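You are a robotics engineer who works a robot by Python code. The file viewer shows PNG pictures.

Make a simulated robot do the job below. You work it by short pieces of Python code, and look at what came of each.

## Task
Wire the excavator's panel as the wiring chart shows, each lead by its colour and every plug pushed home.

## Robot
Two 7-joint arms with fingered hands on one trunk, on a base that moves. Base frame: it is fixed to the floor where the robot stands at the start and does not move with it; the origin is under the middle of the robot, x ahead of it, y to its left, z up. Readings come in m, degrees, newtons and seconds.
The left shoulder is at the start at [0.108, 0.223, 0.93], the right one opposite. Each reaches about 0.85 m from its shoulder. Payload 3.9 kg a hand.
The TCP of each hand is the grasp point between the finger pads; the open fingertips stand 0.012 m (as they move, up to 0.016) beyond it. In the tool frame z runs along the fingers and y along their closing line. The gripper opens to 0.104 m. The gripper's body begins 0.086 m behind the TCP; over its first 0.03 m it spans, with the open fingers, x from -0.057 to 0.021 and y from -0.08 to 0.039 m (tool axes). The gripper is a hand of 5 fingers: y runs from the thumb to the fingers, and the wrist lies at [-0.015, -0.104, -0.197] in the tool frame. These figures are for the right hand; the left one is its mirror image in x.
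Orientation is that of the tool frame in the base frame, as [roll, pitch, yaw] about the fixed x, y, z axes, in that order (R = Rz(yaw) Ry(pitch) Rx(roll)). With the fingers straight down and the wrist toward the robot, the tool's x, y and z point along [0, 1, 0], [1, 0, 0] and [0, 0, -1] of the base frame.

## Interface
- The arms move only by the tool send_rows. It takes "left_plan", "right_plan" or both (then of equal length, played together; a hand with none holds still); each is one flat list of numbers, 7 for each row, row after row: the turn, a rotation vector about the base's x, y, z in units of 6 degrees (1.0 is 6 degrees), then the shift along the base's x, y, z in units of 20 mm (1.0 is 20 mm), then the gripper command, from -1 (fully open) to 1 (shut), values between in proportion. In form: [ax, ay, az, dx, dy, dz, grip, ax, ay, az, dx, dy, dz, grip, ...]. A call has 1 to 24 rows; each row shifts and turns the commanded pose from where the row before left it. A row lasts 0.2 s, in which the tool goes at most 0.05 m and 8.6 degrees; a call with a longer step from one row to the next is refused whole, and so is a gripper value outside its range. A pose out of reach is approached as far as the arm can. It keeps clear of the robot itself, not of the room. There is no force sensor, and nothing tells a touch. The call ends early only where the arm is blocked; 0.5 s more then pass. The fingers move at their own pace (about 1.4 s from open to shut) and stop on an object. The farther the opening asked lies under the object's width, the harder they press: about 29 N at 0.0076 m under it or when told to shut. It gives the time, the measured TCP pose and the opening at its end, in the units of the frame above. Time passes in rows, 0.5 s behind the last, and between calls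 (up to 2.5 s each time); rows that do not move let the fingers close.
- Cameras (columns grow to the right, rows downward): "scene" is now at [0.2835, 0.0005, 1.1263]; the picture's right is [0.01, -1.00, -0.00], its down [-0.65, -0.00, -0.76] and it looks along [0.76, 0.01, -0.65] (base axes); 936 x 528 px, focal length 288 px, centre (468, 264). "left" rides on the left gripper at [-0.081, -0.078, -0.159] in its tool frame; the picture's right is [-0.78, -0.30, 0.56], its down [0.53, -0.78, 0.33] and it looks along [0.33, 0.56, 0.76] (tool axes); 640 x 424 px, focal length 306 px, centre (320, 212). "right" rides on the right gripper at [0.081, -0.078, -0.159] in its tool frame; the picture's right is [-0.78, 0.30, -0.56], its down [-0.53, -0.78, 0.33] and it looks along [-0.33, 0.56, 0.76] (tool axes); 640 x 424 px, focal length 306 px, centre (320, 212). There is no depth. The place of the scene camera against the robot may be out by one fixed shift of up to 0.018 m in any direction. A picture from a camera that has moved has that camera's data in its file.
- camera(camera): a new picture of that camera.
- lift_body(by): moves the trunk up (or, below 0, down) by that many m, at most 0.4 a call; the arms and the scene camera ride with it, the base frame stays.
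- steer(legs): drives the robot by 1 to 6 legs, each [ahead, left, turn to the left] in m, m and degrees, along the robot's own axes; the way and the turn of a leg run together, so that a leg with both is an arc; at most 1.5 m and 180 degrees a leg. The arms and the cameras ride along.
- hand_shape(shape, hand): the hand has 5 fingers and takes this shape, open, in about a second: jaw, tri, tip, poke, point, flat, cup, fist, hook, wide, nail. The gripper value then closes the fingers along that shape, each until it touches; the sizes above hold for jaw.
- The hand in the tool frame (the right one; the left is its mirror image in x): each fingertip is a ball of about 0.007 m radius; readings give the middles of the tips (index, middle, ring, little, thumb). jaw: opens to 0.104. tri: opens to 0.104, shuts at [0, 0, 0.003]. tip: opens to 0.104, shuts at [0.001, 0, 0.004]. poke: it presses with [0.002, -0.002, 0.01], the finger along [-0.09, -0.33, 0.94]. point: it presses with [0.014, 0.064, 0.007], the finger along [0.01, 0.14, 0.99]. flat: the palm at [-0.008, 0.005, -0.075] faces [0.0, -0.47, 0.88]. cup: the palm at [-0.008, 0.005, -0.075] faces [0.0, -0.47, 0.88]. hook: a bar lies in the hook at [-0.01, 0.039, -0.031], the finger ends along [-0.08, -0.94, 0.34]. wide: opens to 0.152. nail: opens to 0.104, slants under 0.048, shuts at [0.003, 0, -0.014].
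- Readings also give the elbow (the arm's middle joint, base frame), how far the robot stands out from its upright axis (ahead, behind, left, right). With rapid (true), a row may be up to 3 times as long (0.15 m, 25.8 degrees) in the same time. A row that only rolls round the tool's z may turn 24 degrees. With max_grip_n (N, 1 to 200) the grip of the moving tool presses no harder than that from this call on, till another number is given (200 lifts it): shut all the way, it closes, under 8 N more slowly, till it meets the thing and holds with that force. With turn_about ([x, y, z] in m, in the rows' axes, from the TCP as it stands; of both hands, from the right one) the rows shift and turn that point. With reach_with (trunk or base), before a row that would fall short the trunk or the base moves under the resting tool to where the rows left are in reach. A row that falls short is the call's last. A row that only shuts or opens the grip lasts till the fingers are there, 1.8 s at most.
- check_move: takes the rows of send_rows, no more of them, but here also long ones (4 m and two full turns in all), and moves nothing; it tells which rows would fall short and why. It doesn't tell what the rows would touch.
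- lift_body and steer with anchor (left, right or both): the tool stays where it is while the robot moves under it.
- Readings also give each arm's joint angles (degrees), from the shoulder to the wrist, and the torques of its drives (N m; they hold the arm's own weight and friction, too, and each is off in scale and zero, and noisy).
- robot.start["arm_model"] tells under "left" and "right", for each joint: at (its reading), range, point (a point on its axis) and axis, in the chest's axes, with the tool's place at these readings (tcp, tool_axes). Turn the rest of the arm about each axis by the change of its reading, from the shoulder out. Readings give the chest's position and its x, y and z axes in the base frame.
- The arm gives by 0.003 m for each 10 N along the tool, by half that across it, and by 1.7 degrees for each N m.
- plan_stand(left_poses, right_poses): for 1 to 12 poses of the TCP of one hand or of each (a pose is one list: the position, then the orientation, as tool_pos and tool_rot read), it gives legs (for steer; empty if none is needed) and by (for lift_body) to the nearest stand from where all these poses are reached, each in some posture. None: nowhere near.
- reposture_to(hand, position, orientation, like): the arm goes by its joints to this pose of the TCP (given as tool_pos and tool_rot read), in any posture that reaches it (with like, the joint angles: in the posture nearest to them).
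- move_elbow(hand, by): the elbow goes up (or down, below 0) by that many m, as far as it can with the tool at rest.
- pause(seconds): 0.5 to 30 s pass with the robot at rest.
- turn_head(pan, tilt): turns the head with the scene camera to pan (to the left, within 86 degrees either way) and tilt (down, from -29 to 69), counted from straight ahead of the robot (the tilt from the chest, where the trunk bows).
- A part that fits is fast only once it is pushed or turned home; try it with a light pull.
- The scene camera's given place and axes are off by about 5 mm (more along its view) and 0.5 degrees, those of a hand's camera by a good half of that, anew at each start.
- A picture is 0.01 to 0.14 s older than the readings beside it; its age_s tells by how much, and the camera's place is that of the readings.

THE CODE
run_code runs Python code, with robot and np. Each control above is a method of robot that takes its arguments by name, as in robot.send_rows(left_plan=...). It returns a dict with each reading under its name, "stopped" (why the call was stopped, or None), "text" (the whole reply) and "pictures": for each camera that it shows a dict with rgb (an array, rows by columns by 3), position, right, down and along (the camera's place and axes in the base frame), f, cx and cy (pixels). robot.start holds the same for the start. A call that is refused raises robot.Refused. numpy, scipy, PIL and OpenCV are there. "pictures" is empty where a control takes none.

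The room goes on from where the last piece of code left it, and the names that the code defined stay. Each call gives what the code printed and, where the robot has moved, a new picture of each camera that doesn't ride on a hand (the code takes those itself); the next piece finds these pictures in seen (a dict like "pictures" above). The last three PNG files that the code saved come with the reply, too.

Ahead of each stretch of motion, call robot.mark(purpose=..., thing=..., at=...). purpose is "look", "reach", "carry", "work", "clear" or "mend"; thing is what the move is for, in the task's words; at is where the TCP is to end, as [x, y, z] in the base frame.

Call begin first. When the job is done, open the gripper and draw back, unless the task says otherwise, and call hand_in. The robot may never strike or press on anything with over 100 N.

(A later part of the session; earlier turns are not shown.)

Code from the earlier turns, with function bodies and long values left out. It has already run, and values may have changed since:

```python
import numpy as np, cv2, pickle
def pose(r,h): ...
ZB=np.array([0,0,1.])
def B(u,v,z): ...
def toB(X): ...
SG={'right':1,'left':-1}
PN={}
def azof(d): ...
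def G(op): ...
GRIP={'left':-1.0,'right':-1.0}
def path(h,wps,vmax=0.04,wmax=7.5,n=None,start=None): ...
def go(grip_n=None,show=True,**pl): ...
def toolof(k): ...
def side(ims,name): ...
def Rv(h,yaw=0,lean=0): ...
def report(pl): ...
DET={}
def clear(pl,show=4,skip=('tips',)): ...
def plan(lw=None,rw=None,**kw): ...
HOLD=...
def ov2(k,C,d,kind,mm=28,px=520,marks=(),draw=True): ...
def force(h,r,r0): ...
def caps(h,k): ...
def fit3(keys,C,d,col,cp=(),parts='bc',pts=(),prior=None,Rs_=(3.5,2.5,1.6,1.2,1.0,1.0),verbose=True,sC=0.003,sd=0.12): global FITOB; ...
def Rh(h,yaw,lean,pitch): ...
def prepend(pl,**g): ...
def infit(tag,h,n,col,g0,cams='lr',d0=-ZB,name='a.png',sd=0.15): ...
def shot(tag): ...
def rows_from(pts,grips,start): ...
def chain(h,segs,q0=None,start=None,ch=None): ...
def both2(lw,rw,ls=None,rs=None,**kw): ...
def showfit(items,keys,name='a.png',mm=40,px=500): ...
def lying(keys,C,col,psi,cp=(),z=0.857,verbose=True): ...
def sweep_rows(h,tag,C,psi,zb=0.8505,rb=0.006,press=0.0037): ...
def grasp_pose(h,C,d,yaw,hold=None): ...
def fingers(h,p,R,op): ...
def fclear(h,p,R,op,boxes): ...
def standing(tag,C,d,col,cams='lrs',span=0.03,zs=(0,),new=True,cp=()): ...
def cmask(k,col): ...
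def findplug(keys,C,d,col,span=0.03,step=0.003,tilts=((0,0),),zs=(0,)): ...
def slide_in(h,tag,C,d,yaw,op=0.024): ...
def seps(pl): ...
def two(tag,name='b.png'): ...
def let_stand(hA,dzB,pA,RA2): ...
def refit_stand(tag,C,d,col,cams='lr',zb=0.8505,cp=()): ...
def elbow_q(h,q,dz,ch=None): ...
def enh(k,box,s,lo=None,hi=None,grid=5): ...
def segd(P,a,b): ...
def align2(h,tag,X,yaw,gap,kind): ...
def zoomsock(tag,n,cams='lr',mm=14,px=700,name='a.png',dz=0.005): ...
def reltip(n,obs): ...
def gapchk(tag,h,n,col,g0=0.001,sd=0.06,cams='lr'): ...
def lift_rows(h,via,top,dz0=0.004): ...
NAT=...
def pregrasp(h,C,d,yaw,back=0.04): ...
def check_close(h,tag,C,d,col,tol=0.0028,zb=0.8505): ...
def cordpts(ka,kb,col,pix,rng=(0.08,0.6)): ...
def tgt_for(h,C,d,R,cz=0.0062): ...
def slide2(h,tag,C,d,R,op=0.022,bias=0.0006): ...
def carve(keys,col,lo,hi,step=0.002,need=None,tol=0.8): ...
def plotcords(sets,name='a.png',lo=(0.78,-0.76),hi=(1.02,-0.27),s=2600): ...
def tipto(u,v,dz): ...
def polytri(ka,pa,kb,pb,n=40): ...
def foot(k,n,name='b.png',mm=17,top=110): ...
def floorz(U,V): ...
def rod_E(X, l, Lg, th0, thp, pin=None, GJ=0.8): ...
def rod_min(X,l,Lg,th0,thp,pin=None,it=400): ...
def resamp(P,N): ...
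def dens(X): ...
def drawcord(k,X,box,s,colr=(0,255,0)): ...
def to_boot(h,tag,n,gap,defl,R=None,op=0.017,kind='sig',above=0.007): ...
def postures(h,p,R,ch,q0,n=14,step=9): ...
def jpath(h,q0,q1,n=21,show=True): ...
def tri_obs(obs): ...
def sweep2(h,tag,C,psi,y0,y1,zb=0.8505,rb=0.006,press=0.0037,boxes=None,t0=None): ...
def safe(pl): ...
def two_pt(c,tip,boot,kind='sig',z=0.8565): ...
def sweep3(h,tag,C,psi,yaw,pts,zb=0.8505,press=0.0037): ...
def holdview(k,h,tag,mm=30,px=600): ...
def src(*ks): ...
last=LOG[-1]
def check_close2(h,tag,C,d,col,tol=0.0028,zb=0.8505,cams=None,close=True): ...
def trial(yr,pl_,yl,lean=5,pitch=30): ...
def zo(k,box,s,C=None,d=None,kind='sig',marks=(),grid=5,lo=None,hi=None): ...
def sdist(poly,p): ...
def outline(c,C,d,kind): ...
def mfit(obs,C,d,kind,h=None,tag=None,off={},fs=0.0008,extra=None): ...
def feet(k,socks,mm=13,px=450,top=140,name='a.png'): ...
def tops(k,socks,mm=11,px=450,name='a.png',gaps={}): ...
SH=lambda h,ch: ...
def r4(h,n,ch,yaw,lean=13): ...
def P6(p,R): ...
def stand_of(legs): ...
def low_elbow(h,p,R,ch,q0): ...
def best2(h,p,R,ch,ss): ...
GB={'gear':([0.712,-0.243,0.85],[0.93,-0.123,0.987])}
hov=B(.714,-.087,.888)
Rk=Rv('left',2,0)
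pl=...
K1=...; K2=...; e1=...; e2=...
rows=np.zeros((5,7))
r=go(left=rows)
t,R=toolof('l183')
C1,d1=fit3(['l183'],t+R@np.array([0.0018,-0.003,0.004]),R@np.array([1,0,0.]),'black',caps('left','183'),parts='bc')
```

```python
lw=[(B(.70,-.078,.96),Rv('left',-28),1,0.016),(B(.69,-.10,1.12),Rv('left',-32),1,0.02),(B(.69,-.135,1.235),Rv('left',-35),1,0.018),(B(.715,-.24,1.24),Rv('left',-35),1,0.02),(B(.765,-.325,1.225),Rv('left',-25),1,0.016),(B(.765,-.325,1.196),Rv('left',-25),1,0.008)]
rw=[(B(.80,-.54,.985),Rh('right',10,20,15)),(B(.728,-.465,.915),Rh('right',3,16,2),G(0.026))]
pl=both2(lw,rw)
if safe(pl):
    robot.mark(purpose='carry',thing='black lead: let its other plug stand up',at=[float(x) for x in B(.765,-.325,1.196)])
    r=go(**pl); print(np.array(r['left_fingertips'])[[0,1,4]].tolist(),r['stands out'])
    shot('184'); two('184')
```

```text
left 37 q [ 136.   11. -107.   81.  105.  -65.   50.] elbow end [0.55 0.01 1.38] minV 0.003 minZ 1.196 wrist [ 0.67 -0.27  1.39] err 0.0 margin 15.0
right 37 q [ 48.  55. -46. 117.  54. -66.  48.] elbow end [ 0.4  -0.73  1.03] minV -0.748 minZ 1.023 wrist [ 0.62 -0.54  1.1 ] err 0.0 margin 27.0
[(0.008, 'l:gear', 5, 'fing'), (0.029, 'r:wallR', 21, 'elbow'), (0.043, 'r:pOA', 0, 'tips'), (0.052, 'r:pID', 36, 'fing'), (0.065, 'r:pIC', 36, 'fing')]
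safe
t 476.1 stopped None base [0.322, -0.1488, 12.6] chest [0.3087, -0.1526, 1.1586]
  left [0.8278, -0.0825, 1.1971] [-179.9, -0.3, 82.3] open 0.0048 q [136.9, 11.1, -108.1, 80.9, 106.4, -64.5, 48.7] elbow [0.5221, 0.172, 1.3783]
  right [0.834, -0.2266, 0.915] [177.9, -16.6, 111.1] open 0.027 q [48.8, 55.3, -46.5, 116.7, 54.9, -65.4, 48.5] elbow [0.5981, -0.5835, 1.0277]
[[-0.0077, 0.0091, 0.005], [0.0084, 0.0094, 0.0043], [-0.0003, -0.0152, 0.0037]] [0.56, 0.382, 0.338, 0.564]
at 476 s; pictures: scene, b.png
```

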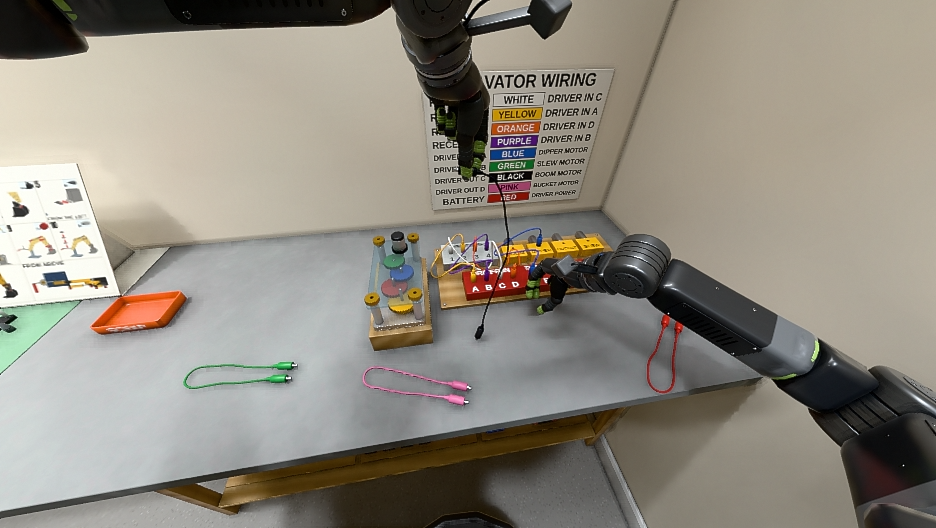

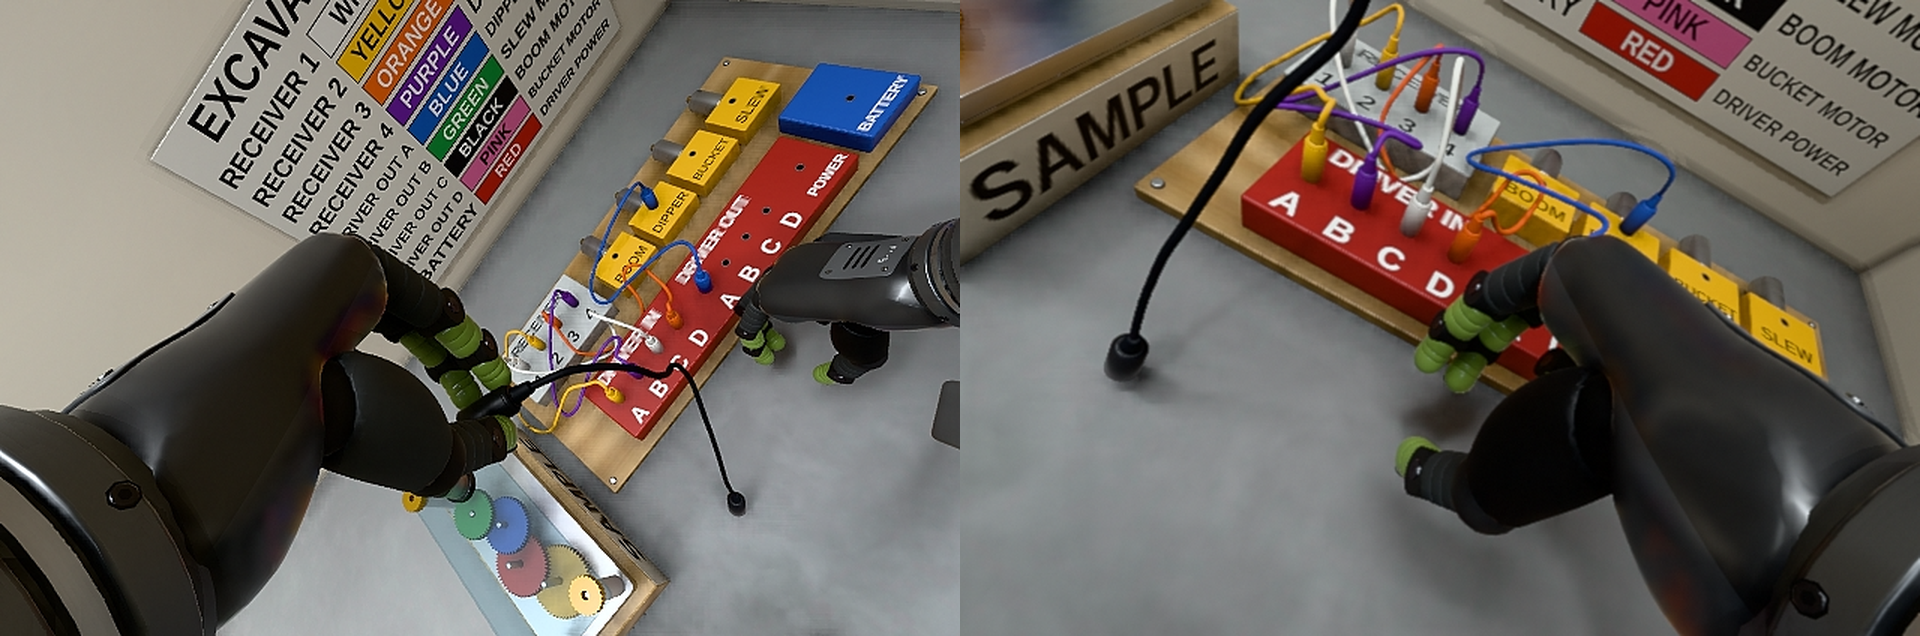

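```python
X=tri_obs([('r184',111,239),('l184',491,336),('s184',479.5,332)])
Cs,ds=standing('184',X,B(-.1,.2,-.97),'black',span=0.006,new=False); print(toB(Cs),toB(ds))
Cs,ds=refit_stand('184',Cs,ds,'black',cams='lrs'); print(toB(Cs),toB(ds)); print({c:list(DET.get(c+'184',{})) for c in 'lrs'})
polytri('r184',[(117,215),(125,190),(145,160),(170,115),(195,80)],'s184',[(481,325),(486,310),(493,292),(501,280),(506,258),(507,228),(503,200),(494,178)])
```

```text
[ 0.7045 -0.3392  0.8725] [('r184', [-0.75, -0.46]), ('l184', [-0.25, -0.35]), ('s184', [0.19, 0.22])]
coarse 2.84 [ 0.7045 -0.3392  0.8725] [ 0.05  0.2  -0.98]
fit n [36, 36, 35] rms 0.74 C [ 0.7044 -0.3392  0.872 ] d [-0.118  0.311 -0.943] sd mm [0.06 0.11 0.29] deg [0.3 0.3]
tip z 0.851 tilt 19.4
[ 0.7044 -0.3392  0.872 ] [-0.1175  0.3114 -0.943 ]
fit n [36, 36, 35] rms 0.74 C [ 0.7044 -0.3392  0.8719] d [-0.117  0.312 -0.943] sd mm [0.06 0.1  0.25] deg [0.3 0.3]
[ 0.7044 -0.3392  0.8719] [-0.1175  0.3116 -0.9429]
{'l': ['OB', 'OC', 'OD', 'PW', 'BT', 'Boom', 'Bucket', 'Slew', 'kFR'], 'r': ['Bucket', 'Slew'], 's': ['Boom', 'Bucket', 'Slew', 'kFL', 'kFR', 'kBL', 'kBR']}
(117, 215) [[0.7108, -0.3451, 0.0133]]
(125, 190) [[0.7153, -0.3523, 0.0406]]
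(145, 160) [[0.7226, -0.3621, 0.0658]]
(170, 115) [[0.7247, -0.3765, 0.1023]]
(195, 80) [[0.7309, -0.3833, 0.119]]
at 476 s; pictures: a.png
```

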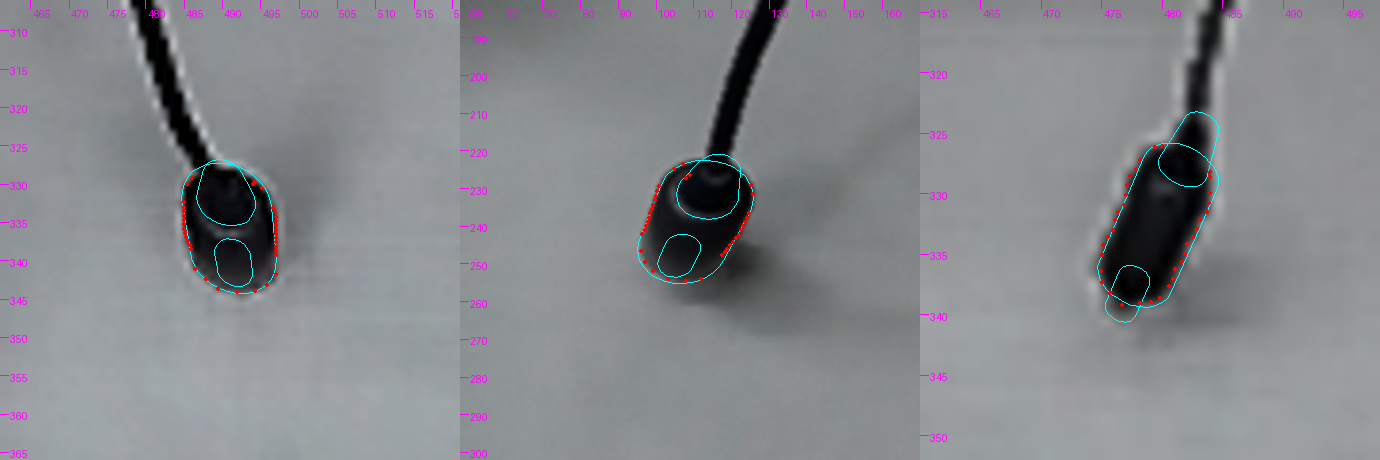

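```python
def approach(h,tag,C,d,yaw,ang=.29,op=0.023,bias=0.001,cz=0.005,back=0.045):
    _,R=grasp_pose(h,C,d,yaw,hold=(NAT[h][0],np.array([-ang*SG[h],-.08,np.sqrt(1-ang**2)])))
    t,Rt=toolof(h[0]+tag); tg=tgt_for(h,C,d,R,cz); b=-R[:,0]*SG[h]; b=b-ZB*b[2]; b/=np.linalg.norm(b); tg=tg-b*bias; w=[]
    if np.linalg.norm(t-tg)>back+0.015: w.append((tg+b*back+ZB*0.008,R,G(op+0.003),0.022))
    w+=[(tg+b*0.016+ZB*0.002,R,G(op+0.003),0.014),(tg,R,G(op+0.003),0.009)]
    rows=path(h,w,start=(t,Rt)); report({h:rows}); clear({h:rows}); print('target',toB(tg).round(4),'z axis',toB(R[:,2]).round(2)); return rows,tg,R
rows,tg,Rg=approach('right','184',Cs,ds,-3)
for P in [(0.7153,-0.3523,0.0406),(0.7226,-0.3621,0.0658),(0.7247,-0.3765,0.1023),(0.7309,-0.3833,0.119)]: print((Rg.T@(B(*P)+ZB*0.8866-tg)).round(4))
safe({'right':rows})
```

```text
in-hand dir [-0.29 -0.08  0.95]
right 10 q [ 39.  42. -49. 119.  44. -61.  69.] elbow end [ 0.41 -0.69  0.96] minV -0.734 minZ 0.961 wrist [ 0.6  -0.46  1.04] err 0.0 margin 24.0
[(0.043, 'r:wallR', 0, 'elbow'), (0.045, 'r:bench', 9, 'mcp2'), (0.053, 'r:panel', 9, 'mcp'), (0.054, 'r:pID', 0, 'fing')]
target [ 0.7042 -0.3411  0.876 ] z axis [-0.02  0.57 -0.82]
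[ 0.0206  0.0088 -0.0486]
[ 0.0274  0.0151 -0.075 ]
[ 0.0365  0.0159 -0.1133]
[ 0.0408  0.0214 -0.131 ]
safe
at 476 s; pictures: scene
```

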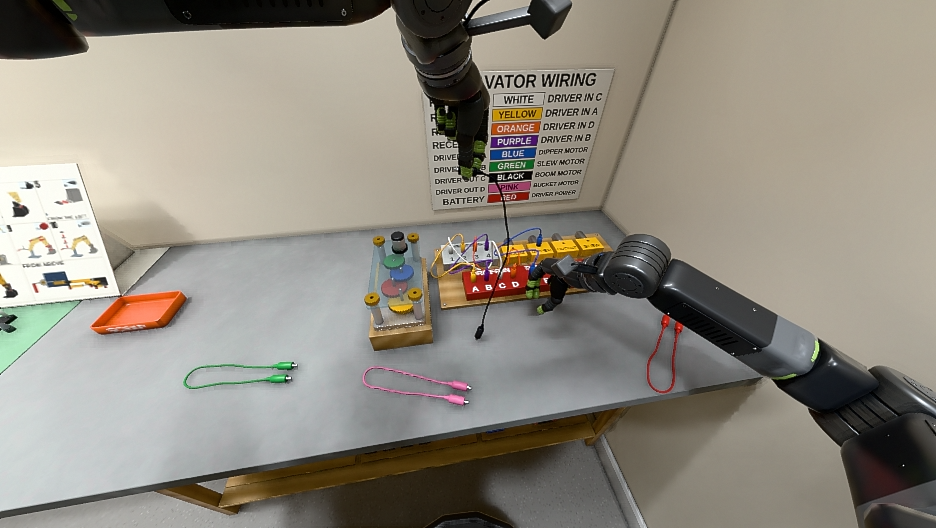

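```python
rows,tg,Rg=approach('right','184',Cs,ds,-3,ang=.25,cz=0.007)
if safe({'right':rows}):
    robot.mark(purpose='reach',thing='black lead: standing plug',at=[float(x) for x in tg])
    r=go(right=rows); ok,Cc,dc=check_close2('right','185',Cs,ds,'black',cams='rs',close=True); print(ok,toB(Cc),toB(dc))
```

```text
in-hand dir [-0.25 -0.08  0.97]
right 9 q [ 41.  42. -49. 119.  43. -64.  69.] elbow end [ 0.42 -0.68  0.96] minV -0.734 minZ 0.964 wrist [ 0.6  -0.46  1.04] err 0.0 margin 24.0
[(0.043, 'r:wallR', 0, 'elbow'), (0.05, 'r:bench', 8, 'mcp2'), (0.054, 'r:pID', 0, 'fing'), (0.055, 'r:panel', 8, 'mcp')]
target [ 0.7045 -0.3416  0.8781] z axis [-0.02  0.54 -0.84]
safe
t 478.1 stopped None base [0.322, -0.1488, 12.6] chest [0.3092, -0.152, 1.158]
  right [0.7735, -0.1143, 0.8781] [-176.5, -32.2, 103.5] open 0.027 q [41.4, 41.6, -49.7, 119.3, 42.5, -64.4, 69.5] elbow [0.604, -0.5244, 0.964]
fit n [38, 21] rms 0.69 C [ 0.7045 -0.3396  0.8722] d [-0.08   0.284 -0.956] sd mm [0.23 0.12 0.62] deg [0.6 0.3]
at the fingertips [-1.2 -0.2] centre z 0.005 [-0.27 -0.04  0.96]
t 479.4 stopped None base [0.322, -0.1488, 12.6] chest [0.3092, -0.1521, 1.158]
  right [0.7738, -0.1148, 0.878] [-176.5, -32.2, 103.5] open 0.0071 q [41.4, 41.6, -49.7, 119.3, 42.5, -64.3, 69.4] elbow [0.6023, -0.5239, 0.965]
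[[0.0089, 0.0061, 0.0037], [-0.0087, 0.0107, 0.0042], [0.0004, -0.0126, 0.0031]]
True [ 0.7045 -0.3396  0.8722] [-0.0801  0.2838 -0.9555]
at 480 s; pictures: scene, a.png
```

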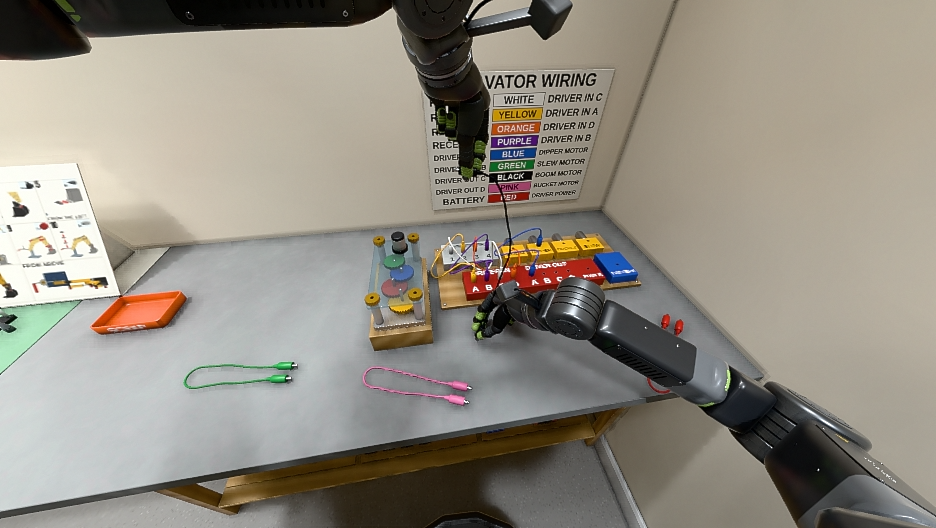

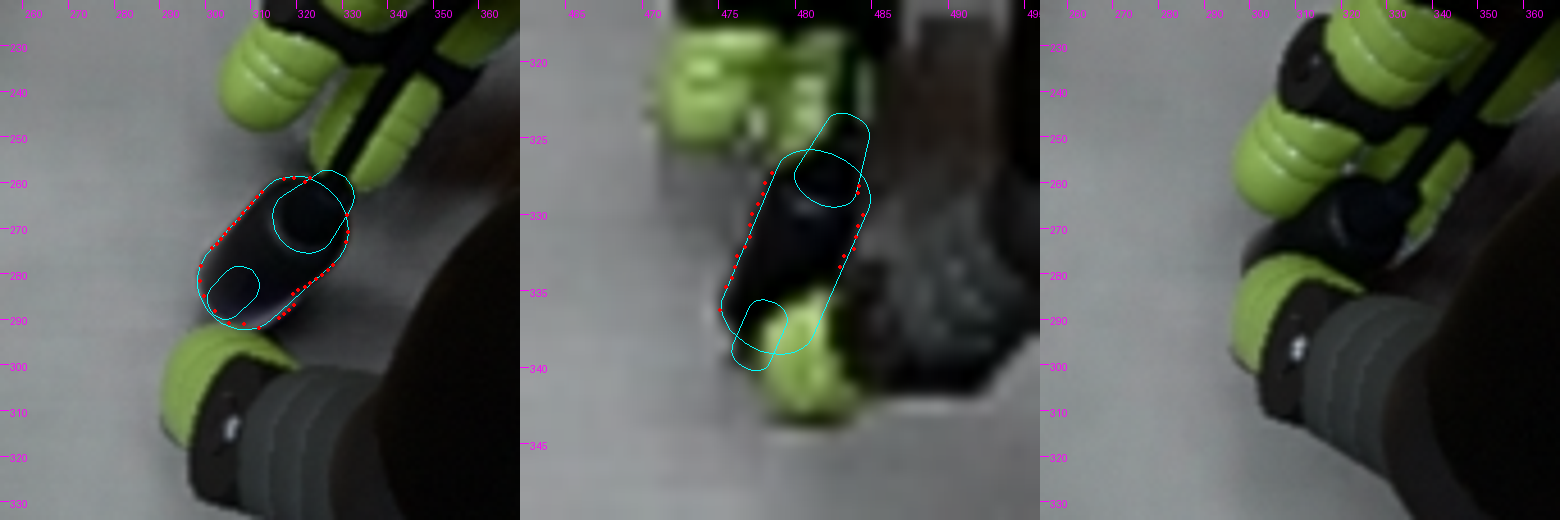

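```python
HOLD['right']=(np.array([-0.001,0.001,0.005]),np.array([-.2,-.08,.976]))
lw=[(B(.735,-.31,1.10),Rv('left',-28),1),(B(.70,-.322,.98),Rv('left',-28),1),(B(.695,-.338,.877),Rv('left',-18),1)]
rw=[(B(.725,-.425,.90),Rh('right',-3,26,3),1),(B(.725,-.49,.99),Rh('right',-8,20,8),1),(B(.70,-.485,1.09),Rh('right',-10,12,10),1)]
pl=both2(lw,rw,vmax=0.019); seps(pl)
if safe(pl):
    robot.mark(purpose='carry',thing='black lead: stand its second plug up for the upright grip',at=[float(x) for x in B(.695,-.338,.877)])
    r=go(**pl); print(r['stands out'],np.array(r['left_fingertips'])[[0,1,4]].tolist(),np.array(r['right_fingertips'])[[0,1,4]].tolist())
    shot('186'); two('186')
```

```text
left 19 q [ 114.    1. -127.  107.   57.  -54.  110.] elbow end [ 0.61 -0.05  1.26] minV -0.054 minZ 1.262 wrist [ 0.6  -0.29  1.08] err 0.0 margin 20.0
right 19 q [ 70.  55. -40. 129.  58. -94.  65.] elbow end [ 0.43 -0.74  1.09] minV -0.752 minZ 0.968 wrist [ 0.56 -0.52  1.26] err 0.0 margin 15.0
[(0.025, 'r:wallR', 11, 'elbow'), (0.034, 'l:gear', 14, 'little'), (0.043, 'arms', 12, ('cam', 'cam')), (0.05, 'r:pID', 5, 'fing'), (0.051, 'r:bench', 0, 'mcp2')]
sep [0.31, 0.3, 0.28, 0.26, 0.25, 0.23, 0.22, 0.2, 0.19, 0.18, 0.17, 0.17, 0.17, 0.18, 0.19, 0.2, 0.22, 0.25, 0.26]
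zL [1.19, 1.17, 1.15, 1.13, 1.12, 1.1, 1.08, 1.06, 1.05, 1.03, 1.01, 0.99, 0.98, 0.96, 0.94, 0.92, 0.9, 0.89, 0.88]
zR [0.88, 0.88, 0.88, 0.89, 0.9, 0.9, 0.91, 0.92, 0.94, 0.95, 0.97, 0.98, 1.0, 1.02, 1.03, 1.05, 1.06, 1.08, 1.09]
safe
t 484.0 stopped None base [0.322, -0.1488, 12.6] chest [0.3073, -0.1528, 1.159]
  left [0.7645, -0.1148, 0.8769] [-179.9, 0.0, 89.5] open 0.0045 q [103.8, 7.4, -116.4, 106.7, 52.5, -64.5, 101.7] elbow [0.6057, 0.1691, 1.2133]
  right [0.8133, -0.2543, 1.0907] [169.5, -11.8, 99.8] open 0.0054 q [70.0, 55.2, -39.4, 129.1, 57.8, -93.8, 64.8] elbow [0.6328, -0.5715, 1.0969]
[0.5, 0.381, 0.314, 0.564] [[-0.0077, 0.0091, 0.005], [0.0078, 0.0092, 0.0046], [-0.0003, -0.0152, 0.0037]] [[0.0093, 0.0077, 0.0042], [-0.0087, 0.0107, 0.0042], [0.0004, -0.0107, 0.0027]]
at 484 s; pictures: scene, b.png
```

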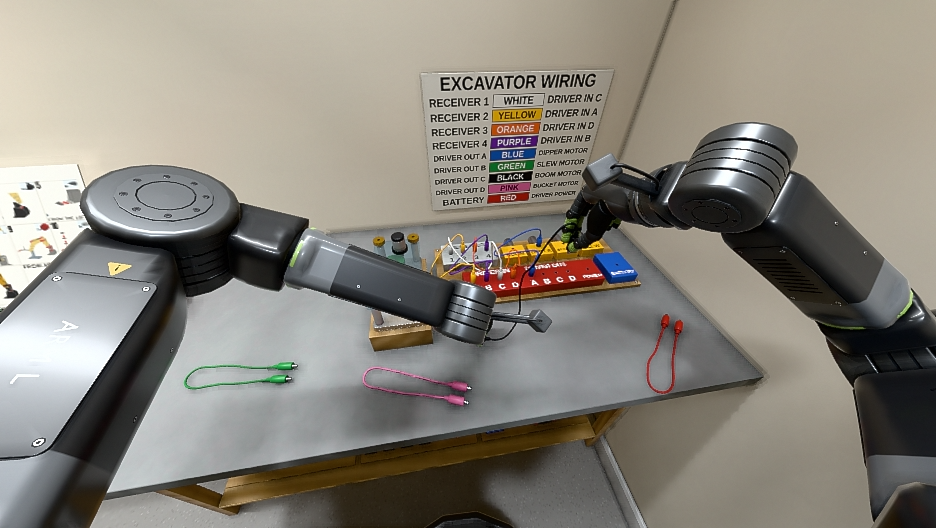

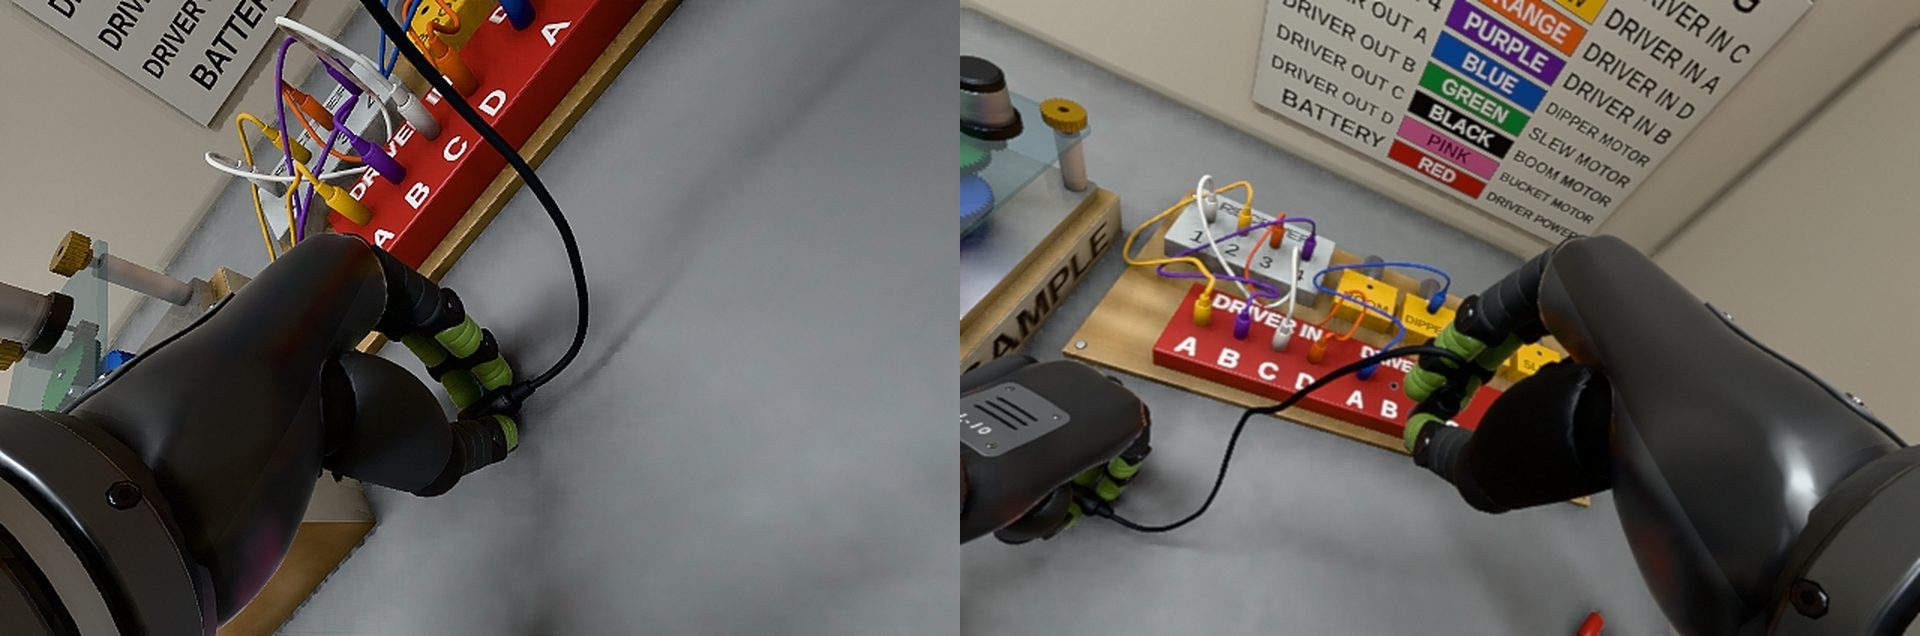

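```python
g0=GRIP['left']; GRIP['left']=G(0.032); pb,Rb=pose(last,'right')
pl=prepend(both2([(B(.692,-.338,.895),Rh('left',-14,9,3))],[(pb+B(0.004,0.008,0.054),Rb)],vmax=0.013))
if safe(pl): r=go(**pl); print(r['stands out'],np.array(r['right_fingertips'])[[0,1,4]].tolist())
else: GRIP['left']=g0
```

```text
left 6 q [ 103.   13. -114.  112.   45.  -64.  111.] elbow end [0.63 0.01 1.21] minV -0.018 minZ 1.205 wrist [ 0.59 -0.26  1.08] err 0.0 margin 31.0
right 6 q [  80.   50.  -39.  124.   62. -101.   64.] elbow end [ 0.46 -0.72  1.12] minV -0.738 minZ 1.097 wrist [ 0.55 -0.51  1.31] err 0.0 margin 14.0
[(0.028, 'l:gear', 5, 'mcp2'), (0.039, 'r:wallR', 0, 'elbow'), (0.072, 'l:bench', 0, 'mcp'), (0.074, 'l:panel', 0, 'mcp'), (0.084, 'l:pIA', 0, 'fing')]
safe
t 486.9 stopped None base [0.322, -0.1488, 12.6] chest [0.3074, -0.1524, 1.159]
  left [0.763, -0.1161, 0.8957] [176.9, 9.0, 92.7] open 0.0309 q [102.4, 13.1, -113.8, 112.3, 45.4, -64.0, 110.5] elbow [0.5969, 0.1986, 1.204]
  right [0.814, -0.2457, 1.1435] [169.5, -11.8, 99.8] open 0.0046 q [79.2, 49.8, -38.6, 123.9, 62.1, -101.1, 63.6] elbow [0.6605, -0.5478, 1.1193]
[0.504, 0.381, 0.345, 0.545] [[0.0093, 0.0077, 0.0042], [-0.008, 0.0096, 0.0035], [0.0004, -0.0107, 0.0027]]
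at 487 s; pictures: scene
```

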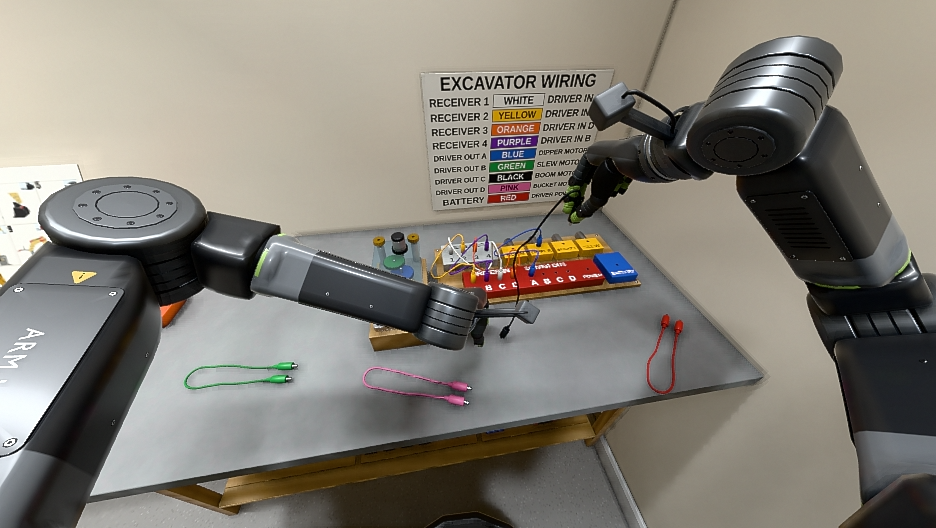

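```python
shot('187'); two('187')
```

```text
at 489 s; pictures: b.png
```

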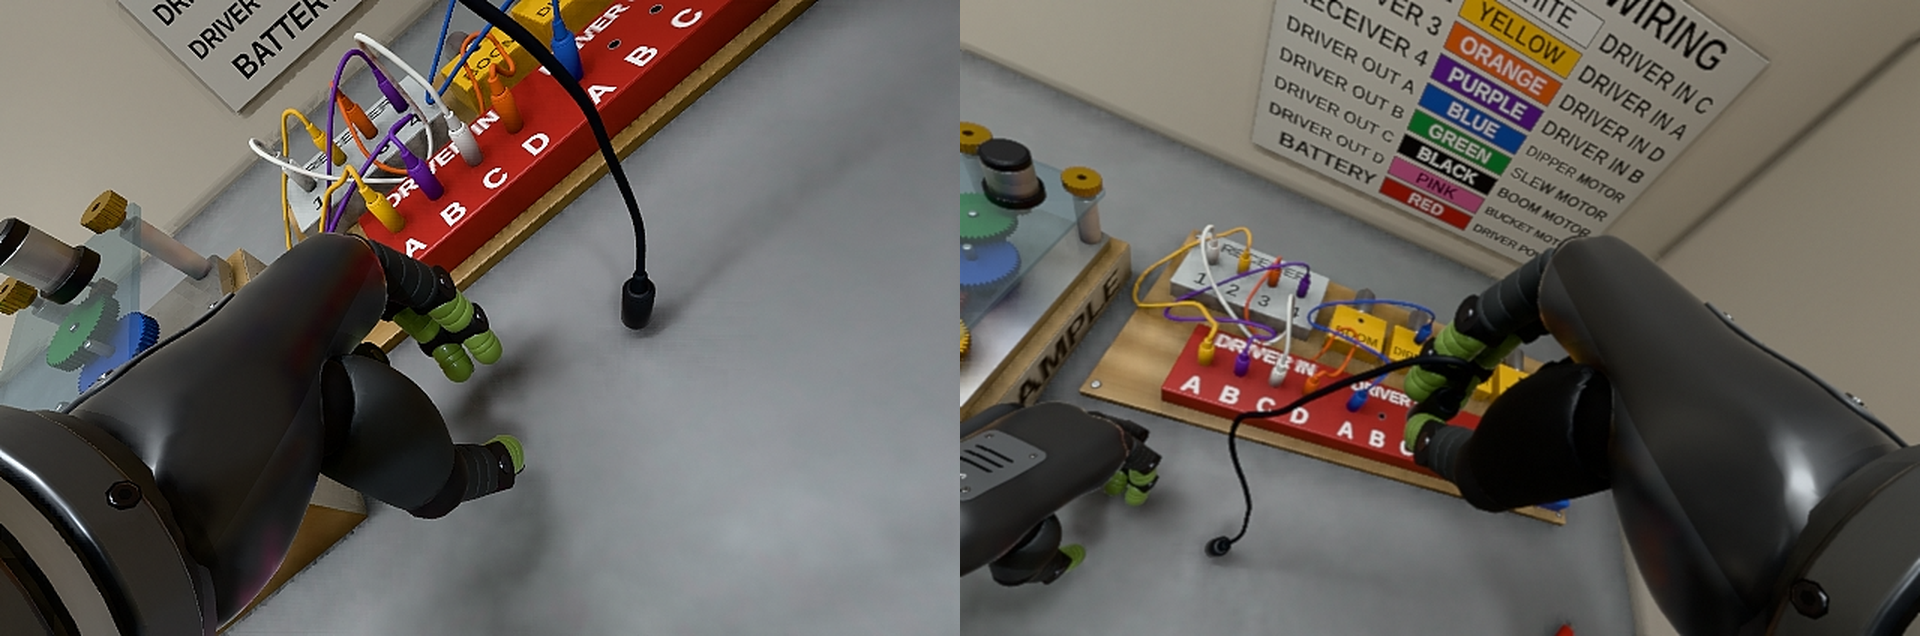

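```python
X=tri_obs([('l187',425,202),('r187',172,364.5)])
Cs,ds=standing('187',X,B(0,.3,-.95),'black',span=0.006,new=False); print(toB(Cs),toB(ds))
polytri('l187',[(427,175),(425,150),(412,120),(400,85),(380,55),(345,25),(312,3)],'r187',[(178,362),(188,354),(193,340),(189,320),(183,297),(184,282),(192,275),(212,272),(250,256),(290,243),(320,238),(340,241)])
```

```text
[ 0.6949 -0.418   0.8726] [('l187', [0.12, -0.01]), ('r187', [-0.04, -0.05])]
coarse 2.91 [ 0.6929 -0.418   0.8726] [ 0.16  0.   -0.99]
fit n [41, 43, 35] rms 0.69 C [ 0.6945 -0.4176  0.8729] d [ 0.102  0.206 -0.973] sd mm [0.16 0.06 0.36] deg [0.5 0.2]
tip z 0.8512 tilt 13.3
[ 0.6945 -0.4176  0.8729] [ 0.1018  0.2063 -0.9732]
(427, 175) [[0.7072, -0.4317, -0.0084]]
(425, 150) [[0.6984, -0.4304, 0.0285]]
(412, 120) [[0.6993, -0.4284, 0.0554]]
(400, 85) [[0.6988, -0.4274, 0.08]]
(380, 55) [[0.7003, -0.4236, 0.0986]]
(345, 25) [[0.7061, -0.4168, 0.1154], [0.8279, -0.4673, 0.0485]]
(312, 3) [[0.7117, -0.4106, 0.1273], [0.7691, -0.4303, 0.1029]]
at 489 s; pictures: a.png
```

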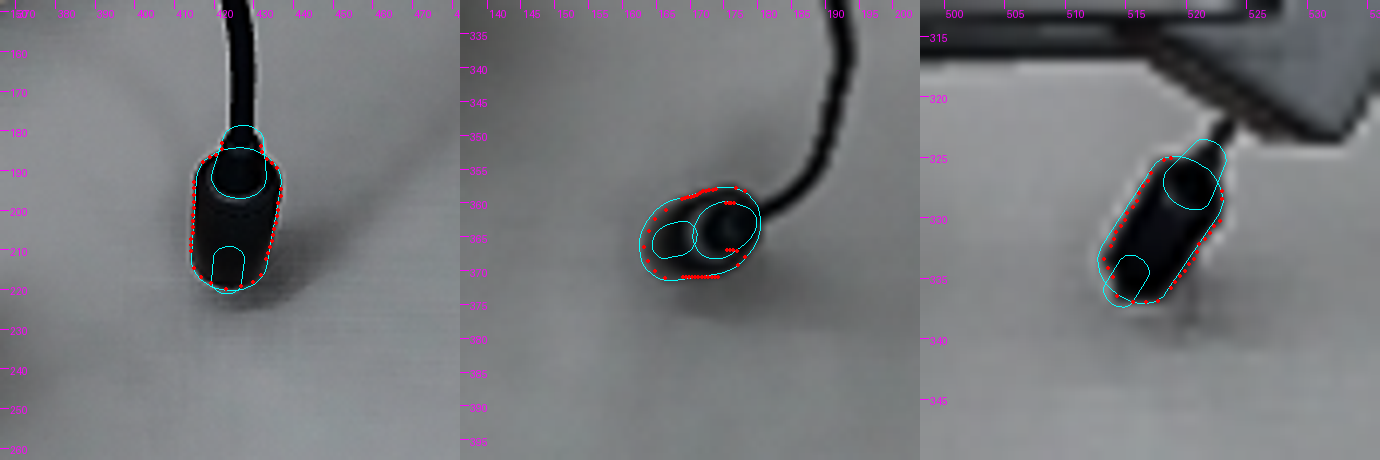

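```python
CP=[(0.6984,-0.4304,0.0285),(0.6993,-0.4284,0.0554),(0.6988,-0.4274,0.08),(0.7003,-0.4236,0.0986),(0.7061,-0.4168,0.1154),(0.7117,-0.4106,0.1273)]
for y,ang in ((15,.32),(30,.30),(40,.28)):
    rows,tg,Rg=approach('left','187',Cs,ds,y,ang=ang,cz=0.007)
    print([(Rg.T@(B(*P)+ZB*0.8866-tg)).round(3).tolist() for P in CP]); safe({'left':rows})
```

```text
in-hand dir [ 0.32 -0.08  0.94]
left 9 q [  95.  -13. -112.   91.   46.  -92.  132.] elbow end [ 0.61 -0.14  1.16] minV -0.138 minZ 1.161 wrist [ 0.54 -0.41  1.04] err 0.0 margin 10.0
[(0.032, 'l:gear', 0, 'mcp2'), (0.064, 'l:bench', 8, 'thenar'), (0.088, 'l:pIA', 0, 'fing'), (0.089, 'l:panel', 0, 'mcp')]
target [ 0.693  -0.4186  0.8797] z axis [ 0.25 -0.09 -0.96]
[[-0.017, 0.011, -0.032], [-0.019, 0.018, -0.058], [-0.022, 0.023, -0.081], [-0.021, 0.03, -0.099], [-0.018, 0.041, -0.115], [-0.015, 0.05, -0.125]]
safe
in-hand dir [ 0.3  -0.08  0.95]
left 11 q [  92.  -20. -112.   82.   50. -102.  140.] elbow end [ 0.59 -0.17  1.15] minV -0.172 minZ 1.147 wrist [ 0.53 -0.45  1.04] err 0.0 margin 3.0
[(0.03, 'l:gear', 0, 'mcp2'), (0.062, 'l:bench', 10, 'thenar'), (0.089, 'l:pIA', 0, 'fing'), (0.09, 'l:panel', 0, 'mcp')]
target [ 0.6929 -0.4189  0.8796] z axis [ 0.31 -0.03 -0.95]
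[[-0.018, 0.009, -0.032], [-0.021, 0.018, -0.057], [-0.024, 0.024, -0.081], [-0.024, 0.032, -0.098], [-0.024, 0.045, -0.112], [-0.022, 0.056, -0.122]]
safe
in-hand dir [ 0.28 -0.08  0.96]
left 13 q [  86.  -23. -107.   74.   46. -111.  141.] elbow end [ 0.58 -0.19  1.11] minV -0.188 minZ 1.115 wrist [ 0.54 -0.48  1.03] err 0.0 margin 0.0
[(0.03, 'l:gear', 0, 'mcp2'), (0.06, 'l:bench', 12, 'thenar'), (0.089, 'l:pIA', 0, 'fing'), (0.09, 'l:panel', 0, 'mcp')]
target [ 0.693  -0.4191  0.8795] z axis [ 0.33  0.03 -0.94]
[[-0.018, 0.008, -0.032], [-0.022, 0.017, -0.057], [-0.025, 0.024, -0.08], [-0.026, 0.033, -0.097], [-0.027, 0.046, -0.111], [-0.027, 0.058, -0.12]]
safe
at 489 s; pictures: scene
```

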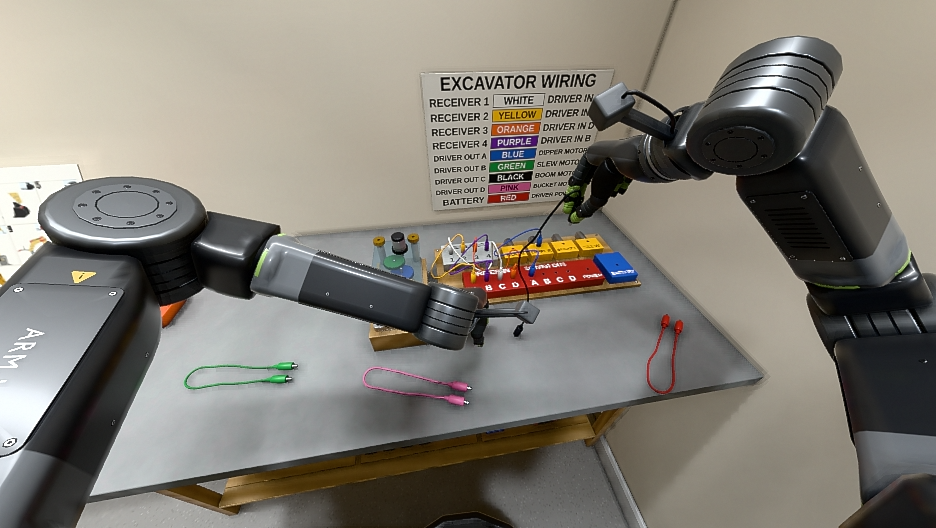

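```python
rows,tg,Rg=approach('left','187',Cs,ds,15,ang=.33,cz=0.007,bias=0.0012)
if safe({'left':rows}):
    robot.mark(purpose='reach',thing='black lead: second plug, standing',at=[float(x) for x in tg])
    r=go(left=rows); ok,Cc,dc=check_close2('left','188',Cs,ds,'black',cams='l',close=True,tol=0.002); print(ok,toB(Cc),toB(dc))
```

```text
in-hand dir [ 0.33 -0.08  0.94]
left 9 q [  95.  -13. -112.   92.   45.  -92.  133.] elbow end [ 0.61 -0.14  1.16] minV -0.136 minZ 1.16 wrist [ 0.54 -0.41  1.04] err 0.0 margin 10.0
[(0.031, 'l:gear', 0, 'mcp2'), (0.064, 'l:bench', 8, 'thenar'), (0.088, 'l:pIA', 0, 'fing'), (0.089, 'l:panel', 0, 'mcp')]
target [ 0.693  -0.4188  0.8797] z axis [ 0.25 -0.1  -0.96]
safe
t 491.4 stopped None base [0.322, -0.1488, 12.6] chest [0.3074, -0.1531, 1.159]
  left [0.785, -0.1944, 0.8785] [166.5, 8.6, 118.1] open 0.0266 q [84.3, -9.9, -103.3, 92.0, 34.1, -99.5, 124.3] elbow [0.6236, 0.0702, 1.1052]
fit n [33] rms 1.06 C [ 0.6932 -0.4206  0.8731] d [ 0.064  0.163 -0.985] sd mm [0.32 0.43 0.57] deg [0.5 1.1]
at the fingertips [-1.6  0.4] centre z 0.0062 [ 0.29 -0.13  0.95]
t 492.7 stopped None base [0.322, -0.1488, 12.6] chest [0.3075, -0.1532, 1.159]
  left [0.7852, -0.1943, 0.8788] [166.4, 8.6, 118.1] open 0.0066 q [84.4, -9.8, -103.3, 92.0, 34.1, -99.5, 124.3] elbow [0.6236, 0.0702, 1.1052]
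[[-0.0093, 0.0086, 0.0033], [0.0076, 0.0072, 0.0042], [-0.0003, -0.0152, 0.0029]]
True [ 0.6932 -0.4206  0.8731] [ 0.0638  0.1628 -0.9846]
at 493 s; pictures: scene, a.png
```

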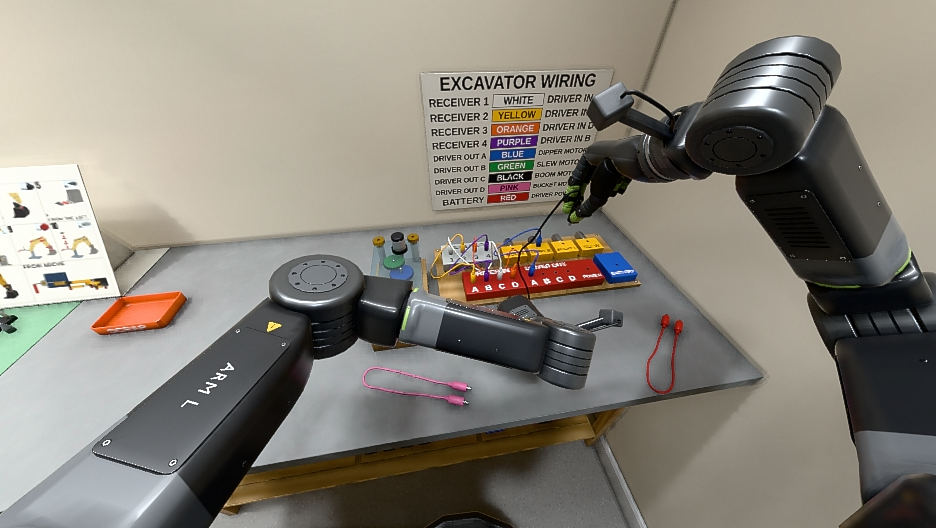

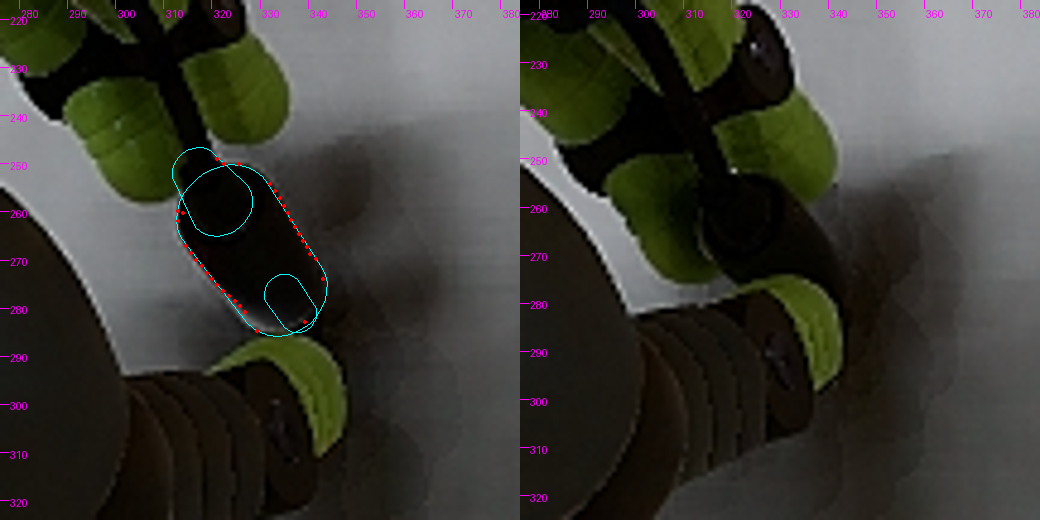

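```python
HOLD['left']=(np.array([-0.0005,-0.001,0.006]),np.array([.27,-.11,.956]))
side([enh('l184',(380,110,490,220),8.5,grid=10),enh('r184',(330,80,490,190),5.8,grid=10)],'a.png')
side([enh('l170',(290,80,450,240),5.8,grid=10),enh('r178',(200,170,330,280),7,grid=10)],'b.png')
```

```text
at 493 s; pictures: a.png, b.png
```

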